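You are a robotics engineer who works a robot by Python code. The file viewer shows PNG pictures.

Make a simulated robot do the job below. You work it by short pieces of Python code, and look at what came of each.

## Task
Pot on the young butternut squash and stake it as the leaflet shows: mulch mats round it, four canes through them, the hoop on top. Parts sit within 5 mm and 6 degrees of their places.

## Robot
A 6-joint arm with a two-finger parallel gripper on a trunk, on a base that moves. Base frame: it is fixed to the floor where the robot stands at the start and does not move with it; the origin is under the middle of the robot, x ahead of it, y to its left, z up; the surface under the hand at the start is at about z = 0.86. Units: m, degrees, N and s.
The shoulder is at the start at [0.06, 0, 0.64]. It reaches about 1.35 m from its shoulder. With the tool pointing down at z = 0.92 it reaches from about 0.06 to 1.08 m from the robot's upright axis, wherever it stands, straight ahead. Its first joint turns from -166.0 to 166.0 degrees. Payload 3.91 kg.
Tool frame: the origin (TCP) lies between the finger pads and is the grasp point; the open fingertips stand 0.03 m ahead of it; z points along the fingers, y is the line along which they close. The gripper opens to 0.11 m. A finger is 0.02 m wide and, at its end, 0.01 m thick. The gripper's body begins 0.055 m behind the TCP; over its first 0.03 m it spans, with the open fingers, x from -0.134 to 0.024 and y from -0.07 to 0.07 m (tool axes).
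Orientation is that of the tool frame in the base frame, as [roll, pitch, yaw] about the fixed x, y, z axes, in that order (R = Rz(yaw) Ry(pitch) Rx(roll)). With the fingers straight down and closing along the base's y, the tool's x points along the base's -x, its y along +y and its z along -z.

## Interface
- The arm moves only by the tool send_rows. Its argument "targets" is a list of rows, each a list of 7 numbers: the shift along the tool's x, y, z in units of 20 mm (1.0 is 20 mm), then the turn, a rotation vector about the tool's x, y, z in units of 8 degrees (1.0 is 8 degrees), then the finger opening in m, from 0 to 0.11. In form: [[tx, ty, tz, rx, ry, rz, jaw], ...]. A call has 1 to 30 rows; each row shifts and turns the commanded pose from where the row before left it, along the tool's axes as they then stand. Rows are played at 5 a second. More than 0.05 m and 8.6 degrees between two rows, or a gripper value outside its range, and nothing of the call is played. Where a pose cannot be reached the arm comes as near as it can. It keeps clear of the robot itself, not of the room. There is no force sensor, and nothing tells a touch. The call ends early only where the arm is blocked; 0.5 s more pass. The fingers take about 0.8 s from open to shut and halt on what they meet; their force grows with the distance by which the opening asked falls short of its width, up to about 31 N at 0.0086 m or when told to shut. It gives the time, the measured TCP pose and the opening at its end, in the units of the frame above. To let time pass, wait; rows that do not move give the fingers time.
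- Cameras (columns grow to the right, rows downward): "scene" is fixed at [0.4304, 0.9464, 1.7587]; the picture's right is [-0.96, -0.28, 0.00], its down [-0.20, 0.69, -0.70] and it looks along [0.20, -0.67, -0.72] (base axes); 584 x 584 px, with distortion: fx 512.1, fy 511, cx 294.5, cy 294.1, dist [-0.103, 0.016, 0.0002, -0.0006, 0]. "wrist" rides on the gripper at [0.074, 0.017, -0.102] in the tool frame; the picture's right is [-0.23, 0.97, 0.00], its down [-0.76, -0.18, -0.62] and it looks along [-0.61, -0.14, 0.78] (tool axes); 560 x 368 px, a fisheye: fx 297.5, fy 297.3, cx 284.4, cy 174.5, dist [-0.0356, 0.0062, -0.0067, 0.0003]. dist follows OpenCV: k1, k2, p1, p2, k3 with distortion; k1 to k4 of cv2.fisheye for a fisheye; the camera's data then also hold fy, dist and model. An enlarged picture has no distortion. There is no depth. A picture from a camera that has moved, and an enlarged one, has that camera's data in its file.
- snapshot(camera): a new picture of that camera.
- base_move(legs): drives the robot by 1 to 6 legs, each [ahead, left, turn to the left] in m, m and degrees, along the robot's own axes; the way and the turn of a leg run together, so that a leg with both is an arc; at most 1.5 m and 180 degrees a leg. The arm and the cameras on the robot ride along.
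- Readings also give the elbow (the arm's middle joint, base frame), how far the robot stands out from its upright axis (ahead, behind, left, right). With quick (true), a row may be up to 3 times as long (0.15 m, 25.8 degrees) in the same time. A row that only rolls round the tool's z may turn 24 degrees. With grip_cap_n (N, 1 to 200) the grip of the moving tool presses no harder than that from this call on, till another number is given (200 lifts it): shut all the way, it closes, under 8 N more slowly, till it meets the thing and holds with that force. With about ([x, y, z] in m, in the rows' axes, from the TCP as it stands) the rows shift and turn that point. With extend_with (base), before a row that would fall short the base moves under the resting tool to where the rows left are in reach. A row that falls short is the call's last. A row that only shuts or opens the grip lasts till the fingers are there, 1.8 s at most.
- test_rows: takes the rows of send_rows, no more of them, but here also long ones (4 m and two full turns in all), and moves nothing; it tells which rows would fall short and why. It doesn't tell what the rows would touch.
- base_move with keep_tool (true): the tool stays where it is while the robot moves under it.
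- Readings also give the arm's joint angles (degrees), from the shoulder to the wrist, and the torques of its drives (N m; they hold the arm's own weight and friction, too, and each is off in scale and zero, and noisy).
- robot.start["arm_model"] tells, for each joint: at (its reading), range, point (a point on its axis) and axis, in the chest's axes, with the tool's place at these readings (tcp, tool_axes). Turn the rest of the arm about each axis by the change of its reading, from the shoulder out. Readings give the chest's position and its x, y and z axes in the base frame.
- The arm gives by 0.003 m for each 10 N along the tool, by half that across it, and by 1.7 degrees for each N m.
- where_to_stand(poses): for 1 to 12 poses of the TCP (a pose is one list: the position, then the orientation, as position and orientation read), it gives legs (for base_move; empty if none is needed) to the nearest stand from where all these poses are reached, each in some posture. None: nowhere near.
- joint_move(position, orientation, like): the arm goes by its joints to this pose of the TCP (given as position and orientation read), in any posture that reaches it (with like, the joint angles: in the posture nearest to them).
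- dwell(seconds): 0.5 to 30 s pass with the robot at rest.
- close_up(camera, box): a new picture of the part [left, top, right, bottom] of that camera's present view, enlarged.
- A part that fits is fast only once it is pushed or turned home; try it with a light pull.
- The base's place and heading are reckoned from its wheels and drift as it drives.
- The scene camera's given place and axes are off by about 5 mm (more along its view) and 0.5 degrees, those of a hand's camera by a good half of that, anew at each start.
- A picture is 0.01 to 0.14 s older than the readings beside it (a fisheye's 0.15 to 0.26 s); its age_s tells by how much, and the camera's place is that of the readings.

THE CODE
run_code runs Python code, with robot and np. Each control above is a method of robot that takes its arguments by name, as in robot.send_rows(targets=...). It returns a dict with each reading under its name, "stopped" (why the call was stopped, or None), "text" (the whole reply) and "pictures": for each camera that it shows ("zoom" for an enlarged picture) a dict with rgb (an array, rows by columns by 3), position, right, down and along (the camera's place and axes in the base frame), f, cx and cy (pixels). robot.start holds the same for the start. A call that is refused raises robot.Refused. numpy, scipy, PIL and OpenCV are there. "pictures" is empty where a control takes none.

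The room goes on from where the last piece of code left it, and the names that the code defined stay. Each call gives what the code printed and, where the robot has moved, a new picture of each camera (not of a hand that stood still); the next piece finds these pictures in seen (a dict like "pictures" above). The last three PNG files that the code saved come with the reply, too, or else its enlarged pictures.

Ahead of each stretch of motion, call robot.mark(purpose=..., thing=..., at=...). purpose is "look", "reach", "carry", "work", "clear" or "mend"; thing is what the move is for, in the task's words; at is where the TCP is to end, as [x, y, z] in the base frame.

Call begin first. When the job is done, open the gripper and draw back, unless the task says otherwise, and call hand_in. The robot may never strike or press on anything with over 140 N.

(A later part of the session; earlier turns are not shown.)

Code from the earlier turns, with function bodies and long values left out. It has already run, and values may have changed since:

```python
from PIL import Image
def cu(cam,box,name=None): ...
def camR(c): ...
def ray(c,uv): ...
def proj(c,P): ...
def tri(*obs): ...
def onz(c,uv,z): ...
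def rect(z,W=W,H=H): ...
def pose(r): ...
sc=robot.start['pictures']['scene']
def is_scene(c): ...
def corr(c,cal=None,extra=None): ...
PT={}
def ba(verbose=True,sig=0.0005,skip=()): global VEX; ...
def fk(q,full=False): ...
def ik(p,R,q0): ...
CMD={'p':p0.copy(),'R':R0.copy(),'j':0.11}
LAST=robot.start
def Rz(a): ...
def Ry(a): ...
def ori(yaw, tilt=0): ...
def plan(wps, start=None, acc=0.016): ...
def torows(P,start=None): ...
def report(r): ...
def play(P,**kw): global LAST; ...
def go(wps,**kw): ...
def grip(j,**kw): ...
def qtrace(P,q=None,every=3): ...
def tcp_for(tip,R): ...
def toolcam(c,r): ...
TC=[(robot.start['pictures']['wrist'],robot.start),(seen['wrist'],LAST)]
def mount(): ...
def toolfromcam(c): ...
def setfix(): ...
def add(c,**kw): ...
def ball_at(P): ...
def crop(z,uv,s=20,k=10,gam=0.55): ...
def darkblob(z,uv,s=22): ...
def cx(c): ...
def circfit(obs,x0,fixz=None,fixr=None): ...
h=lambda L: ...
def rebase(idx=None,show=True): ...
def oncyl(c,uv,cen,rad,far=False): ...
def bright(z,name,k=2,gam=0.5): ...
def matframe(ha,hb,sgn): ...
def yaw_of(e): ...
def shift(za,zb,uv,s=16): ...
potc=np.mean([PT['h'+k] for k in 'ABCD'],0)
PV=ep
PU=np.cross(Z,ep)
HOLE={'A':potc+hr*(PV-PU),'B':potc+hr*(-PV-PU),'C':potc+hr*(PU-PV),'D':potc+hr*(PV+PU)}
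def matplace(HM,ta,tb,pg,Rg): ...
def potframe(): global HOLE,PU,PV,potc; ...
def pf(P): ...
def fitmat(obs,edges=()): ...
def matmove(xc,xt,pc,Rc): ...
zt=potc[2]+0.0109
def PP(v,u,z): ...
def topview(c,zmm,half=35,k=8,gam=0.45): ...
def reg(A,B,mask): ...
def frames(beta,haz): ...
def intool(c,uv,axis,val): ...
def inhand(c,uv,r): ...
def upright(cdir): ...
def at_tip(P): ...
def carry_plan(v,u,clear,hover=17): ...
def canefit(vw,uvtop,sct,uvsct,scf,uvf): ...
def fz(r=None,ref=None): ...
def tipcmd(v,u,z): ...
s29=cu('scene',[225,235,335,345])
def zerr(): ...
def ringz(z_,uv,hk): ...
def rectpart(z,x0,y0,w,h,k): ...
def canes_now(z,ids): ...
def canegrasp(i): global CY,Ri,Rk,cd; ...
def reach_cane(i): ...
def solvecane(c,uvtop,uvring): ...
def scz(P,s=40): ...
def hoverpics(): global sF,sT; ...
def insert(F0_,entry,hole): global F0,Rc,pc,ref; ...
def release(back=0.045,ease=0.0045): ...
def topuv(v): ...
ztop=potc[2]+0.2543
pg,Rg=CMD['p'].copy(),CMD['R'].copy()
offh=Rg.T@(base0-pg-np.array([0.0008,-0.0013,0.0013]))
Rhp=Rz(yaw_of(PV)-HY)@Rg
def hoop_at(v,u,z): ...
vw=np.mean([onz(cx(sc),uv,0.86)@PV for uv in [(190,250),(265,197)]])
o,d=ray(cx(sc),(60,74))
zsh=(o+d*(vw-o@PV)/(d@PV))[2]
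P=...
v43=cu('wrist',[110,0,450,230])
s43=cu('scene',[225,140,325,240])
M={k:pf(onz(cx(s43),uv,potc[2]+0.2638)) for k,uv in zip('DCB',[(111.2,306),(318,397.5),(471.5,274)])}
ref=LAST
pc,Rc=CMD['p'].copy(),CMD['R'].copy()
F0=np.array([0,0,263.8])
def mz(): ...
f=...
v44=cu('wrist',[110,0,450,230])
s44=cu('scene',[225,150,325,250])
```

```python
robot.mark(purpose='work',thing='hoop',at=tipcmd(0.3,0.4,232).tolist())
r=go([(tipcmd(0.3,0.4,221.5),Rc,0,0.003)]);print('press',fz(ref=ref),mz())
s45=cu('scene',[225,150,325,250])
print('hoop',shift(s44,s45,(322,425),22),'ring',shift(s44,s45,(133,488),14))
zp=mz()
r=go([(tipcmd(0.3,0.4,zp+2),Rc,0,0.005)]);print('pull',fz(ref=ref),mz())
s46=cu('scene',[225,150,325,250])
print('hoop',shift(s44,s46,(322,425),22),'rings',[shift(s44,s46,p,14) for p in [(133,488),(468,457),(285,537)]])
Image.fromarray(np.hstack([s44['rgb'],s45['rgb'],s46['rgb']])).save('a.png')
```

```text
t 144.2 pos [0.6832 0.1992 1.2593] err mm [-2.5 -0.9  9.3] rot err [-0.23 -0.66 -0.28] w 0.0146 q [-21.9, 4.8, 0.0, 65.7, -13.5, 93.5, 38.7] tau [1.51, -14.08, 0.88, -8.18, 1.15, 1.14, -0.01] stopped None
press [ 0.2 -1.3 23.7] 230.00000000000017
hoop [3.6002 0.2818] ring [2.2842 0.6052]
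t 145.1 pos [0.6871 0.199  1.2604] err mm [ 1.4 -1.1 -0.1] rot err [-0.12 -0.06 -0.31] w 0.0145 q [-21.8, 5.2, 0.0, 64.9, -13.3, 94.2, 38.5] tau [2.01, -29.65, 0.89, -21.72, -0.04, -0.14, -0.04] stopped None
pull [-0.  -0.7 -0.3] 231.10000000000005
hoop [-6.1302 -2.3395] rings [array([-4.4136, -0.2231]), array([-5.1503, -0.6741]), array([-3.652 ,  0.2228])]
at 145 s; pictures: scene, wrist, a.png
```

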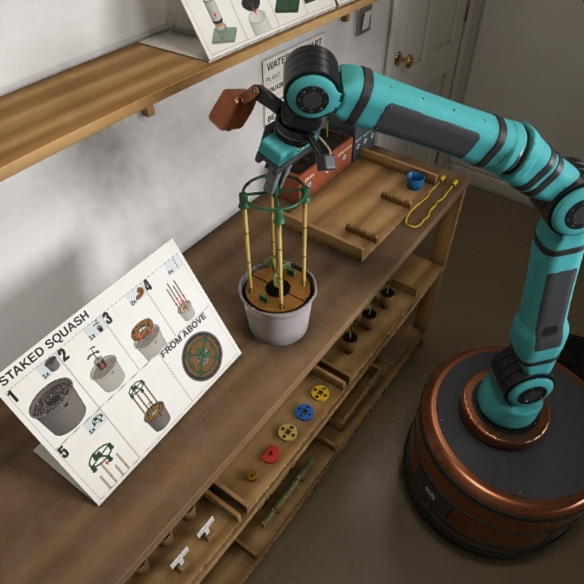

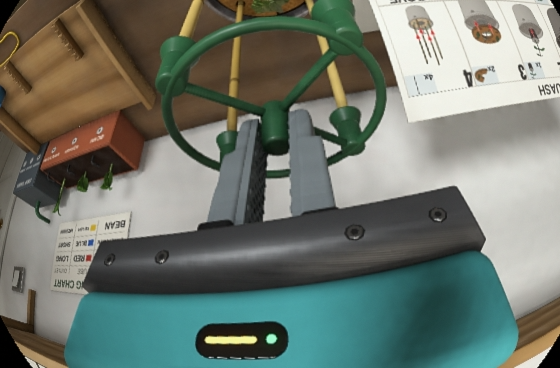

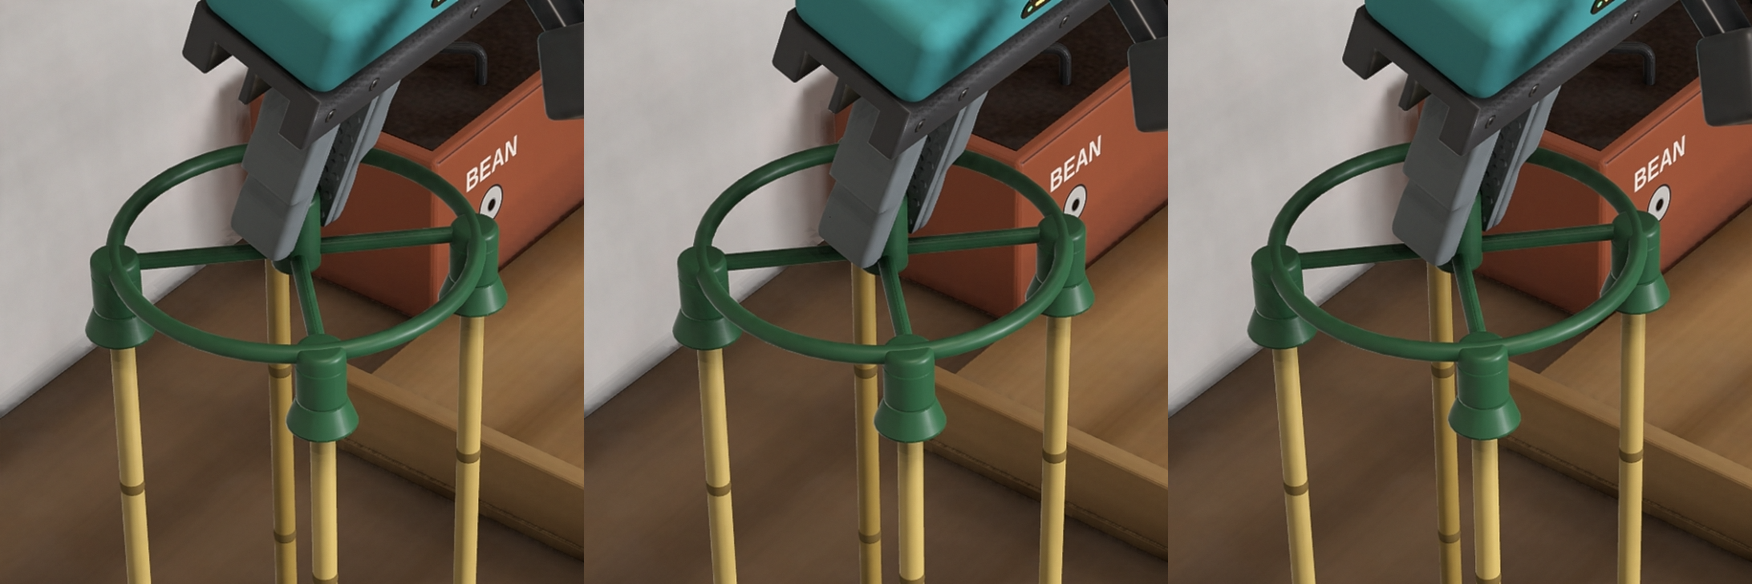

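```python
def onvert(c,uv,xy):
    o,d=ray(cx(c),uv);t=((xy[:2]-o[:2])@d[:2])/(d[:2]@d[:2]);return pf(o+d*t)
for k,m_,rg in [('D',(120.3,329.5),(132.5,490.5)),('C',(322.7,420),None),('B',(473.3,296.5),(468,458))]:
    a_=onvert(s44,m_,HOLE[k]);print(k,'mouth',a_, 'ring',ringz(s44,rg,k) if rg else '')
d=shift(s44,s46,(322,425),22)
for k,m_ in [('D',(120.3,329.5)),('C',(322.7,420)),('B',(473.3,296.5))]:
    print(k,pf(onz(cx(s44),m_,potc[2]+0.2325)),pf(onz(cx(s46),np.array(m_)+shift(s44,s46,m_,22),potc[2]+0.233)))
```

```text
D mouth [ 40.2  40.2 232.8] ring [ 37.5  43.4 170.3]
C mouth [-41.4  40.3 233.1] ring 
B mouth [-41.6 -41.3 233.3] ring [-43.5 -37.6 170.2]
D [ 40.5  39.9 232.5] [ 41.6  41.5 233. ]
C [-40.9  39.7 232.5] [-39.1  40.3 233. ]
B [-40.9 -42.2 232.5] [-38.7 -41.8 233. ]
at 145 s; pictures: none, as the robot has not moved
```

```python
p=CMD['p']-0.0012*PV+[0,0,-0.0012];Rc=CMD['R'].copy()
robot.mark(purpose='work',thing='hoop',at=p.tolist())
play([(p,Rc,0),(p,Rc,0)])
end=p-0.17*PV-0.06*PU+[0,0,0.06]
P=[(p,Rc,0.022),(p,Rc,0.036)]+plan([(p-Rc[:,2]*0.055,Rc,0.06,0.025,0.025),(end,Rc,0.09,0.04)],start=dict(p=p,R=Rc,j=0.036))
qtrace(P,every=3)
robot.mark(purpose='clear',thing='hoop',at=end.tolist())
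r=play(P)
f1=cu('scene',[195,160,365,350],'a.png')
f2=cu('scene',[225,235,335,345]);bright(f2,'b.png',2,0.6)
f3=cu('wrist',[220,0,420,170],'c.png')
```

```text
t 145.6 pos [0.6845 0.1991 1.2599] err mm [-0.1 -1.4  0.6] rot err [-0.1  -0.28 -0.38] w 0.0145 q [-21.9, 5.0, 0.0, 65.3, -13.4, 93.9, 38.6] tau [1.55, -27.71, 0.71, -20.23, -0.09, -0.01, -0.02] stopped None
0 [0.685 0.2   1.259] [-22.   5.   0.  65. -13.  94.  38.]
3 [0.675 0.204 1.288] [-22.   6.   0.  61. -13.  98.  38.]
6 [0.61  0.204 1.314] [-25.   1.   0.  64. -14. 100.  40.]
9 [0.513 0.2   1.319] [-30.  -7.   0.  72. -15. 102.  44.]
10 [0.504 0.2   1.319] [-30.  -8.   0.  72. -15. 102.  45.]
t 149.5 pos [0.5046 0.1993 1.3199] err mm [ 0.3 -0.5  0.6] rot err [-0.02  0.22 -0.11] w 0.0905 q [-30.6, -7.9, 0.0, 72.0, -15.5, 102.3, 44.8] tau [1.63, -13.98, 1.05, -20.87, -0.23, -0.19, -0.03] stopped None
at 150 s; pictures: scene, wrist, a.png, b.png, c.png
```

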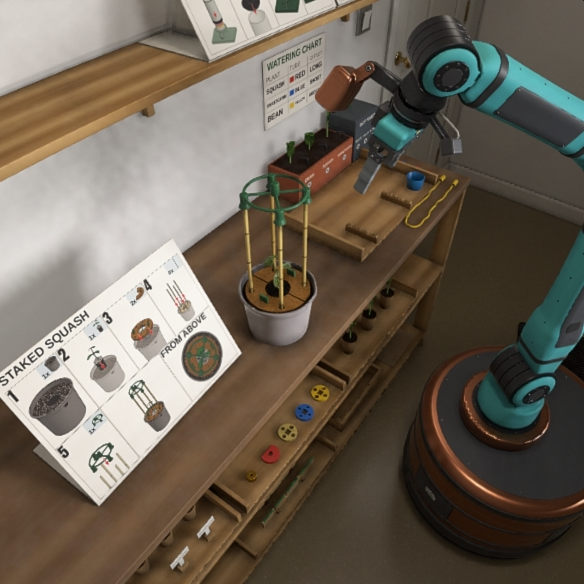

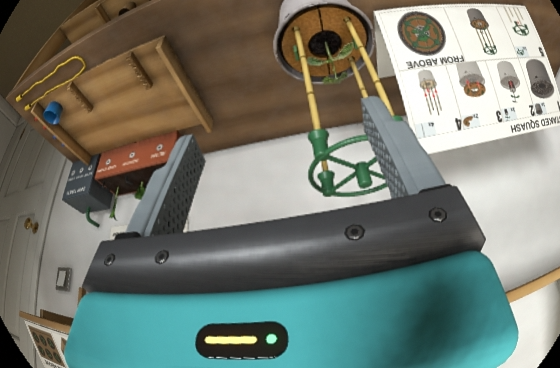

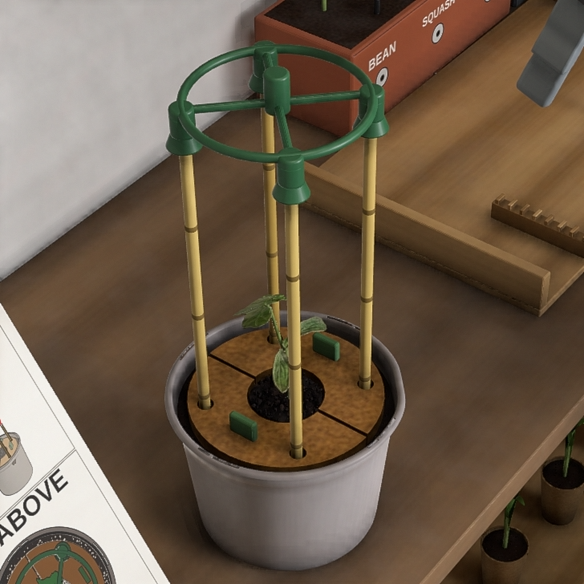

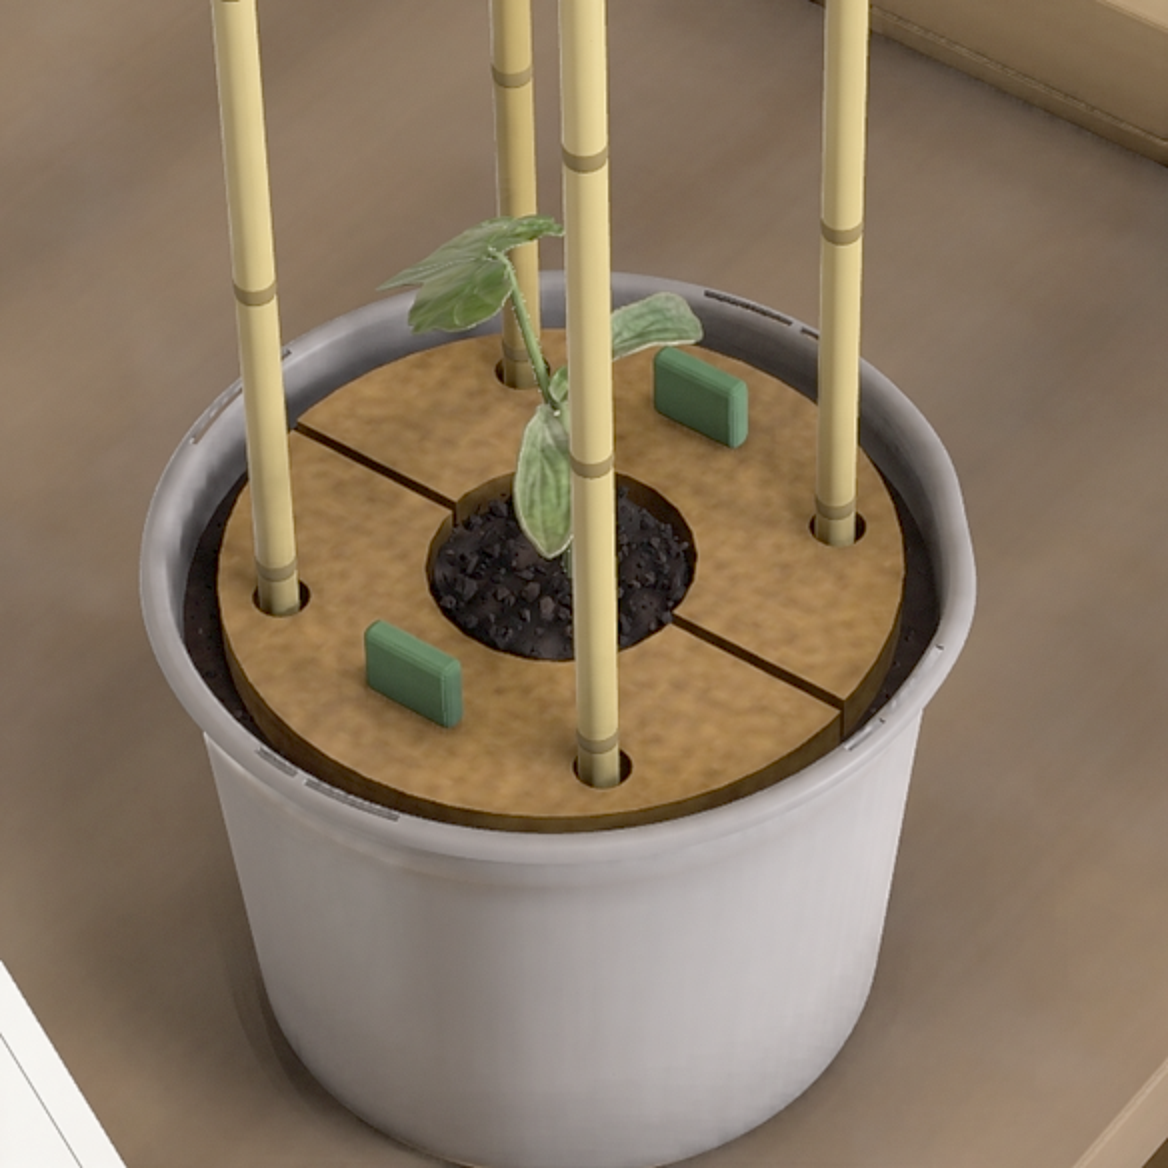

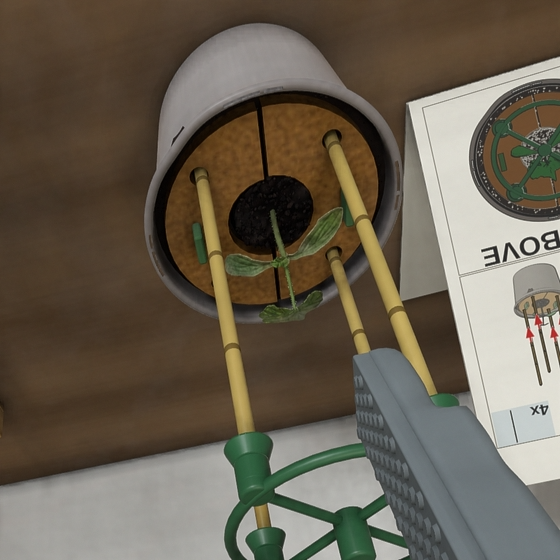

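```python
s47=cu('scene',[225,150,325,250],'a.png')
for k,m_ in [('D',(120.3,329.5)),('C',(322.7,420)),('B',(473.3,296.5))]:
    print('hoop',k,pf(onz(cx(s47),np.array(m_)+shift(s44,s47,m_,22),potc[2]+0.2328)))
for k,uv in zip('DCBA',[(141,299),(301.5,383.5),(419,263),(261,184.5)]): print('mat hole',k,pf(onz(cx(f2),uv,zt)))
add(v44,r_B=(189,29),r_D=(320,120.5),r_A=(230,149.5));add(f2,r_B=(419,263),r_D=(141,299),r_A=(261,184.5))
add(v44,z_cotL=(307,42),z_cotR=(213.5,105),z_node=(265,106.5),z_stem=(261.5,73),z_leaf=(273,146))
add(s29,z_cotL=(275,278.5),z_cotR=(349,159),z_node=(279.5,201.5),z_stem=(286.5,288),z_leaf=(249,127))
ba(verbose=False);potframe()
for k in ('z_cotL','z_cotR','z_node','z_stem','z_leaf'): print(k,pf(PT[k]))
for k,L in (('z_cotL',121.0),('z_cotR',-102.9)):
    d=pf(PT[k])-pf(PT['z_node']);print(k,np.degrees(np.arctan2(d[1],d[0])),'leaflet about',L)
d=pf(PT['z_cotL'])-pf(PT['z_cotR']);print('tip to tip',np.degrees(np.arctan2(d[1],d[0])),'leaflet',np.degrees(np.arctan2(37.39+36.99,-22.48+8.45)))
Image.fromarray(np.hstack([robot.start['pictures']['scene']['rgb'],robot.snapshot(camera='scene')['pictures']['scene']['rgb']])).save('b.png')
```

```text
hoop D [ 40.   42.  232.8]
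hoop C [-41.1  41.4 232.8]
hoop B [-41.1 -40.4 232.8]
mat hole D [39.2 42.  10.9]
mat hole C [-42.1  41.4  10.9]
mat hole B [-40.5 -42.   10.9]
mat hole A [ 41.5 -41.6  10.9]
scene [ 0.4343  0.1861 -0.1946] [-4.6025 -0.0927 -0.9066] wrist [-0.0195  0.0843 -0.0341] [ 3.5975 -0.1848 -5.9126] sd [0.0569 0.0498 0.058 ] [0.301  0.3882 0.4723]
fix [1.9 0.2 0.8 0.8 0.8]
pot [0.6919 0.1984 0.9678] -19.25980505937469
z_cotL [-26.4  36.5  56.2]
z_cotR [ -9.4 -35.3  57.2]
z_node [ 0.3 -0.1 55.3]
z_stem [-3.9  0.8  9.4]
z_leaf [12.7  1.2 89.1]
z_cotL 126.11105752157547 leaflet about 121.0
z_cotR -105.40651243542976 leaflet about -102.9
tip to tip 103.32055432155477 leaflet 100.68196511512232
at 150 s; pictures: a.png, b.png
```

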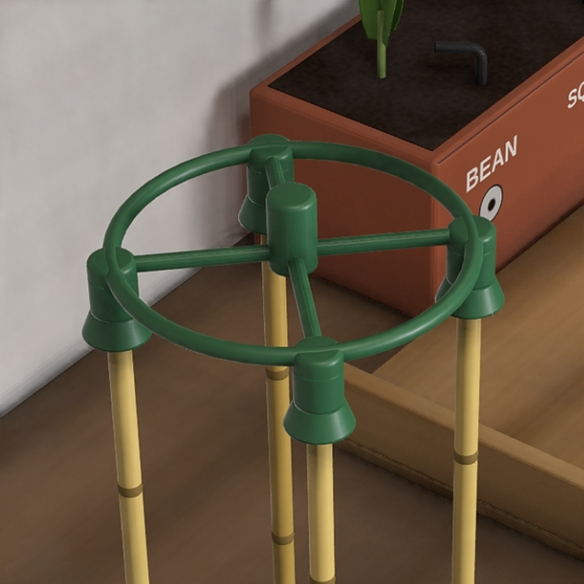

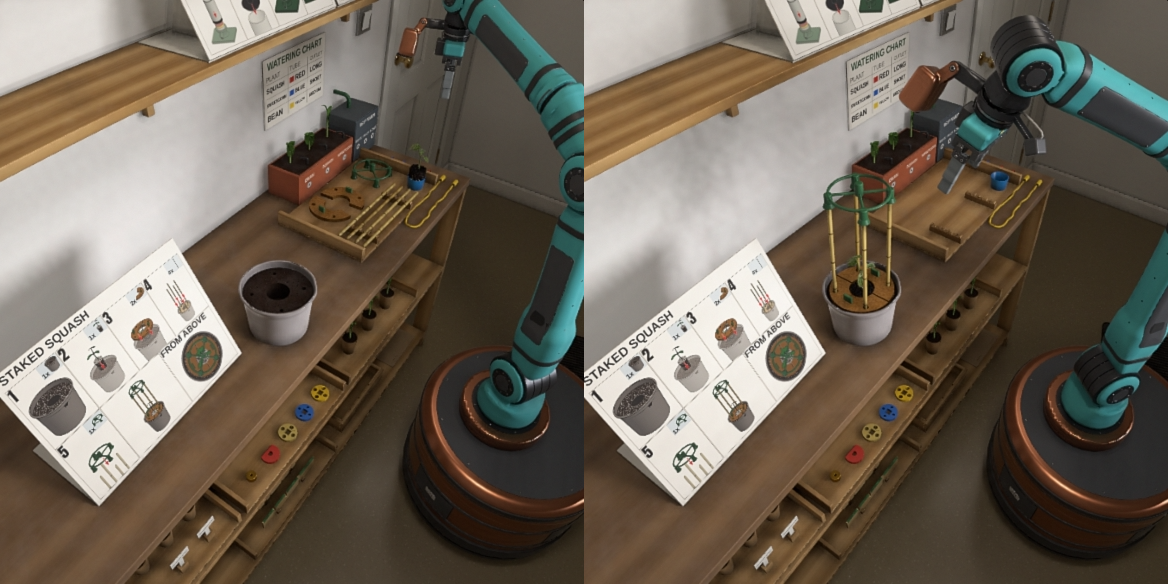

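Request:
hand_in()

```text
Handed in.
```

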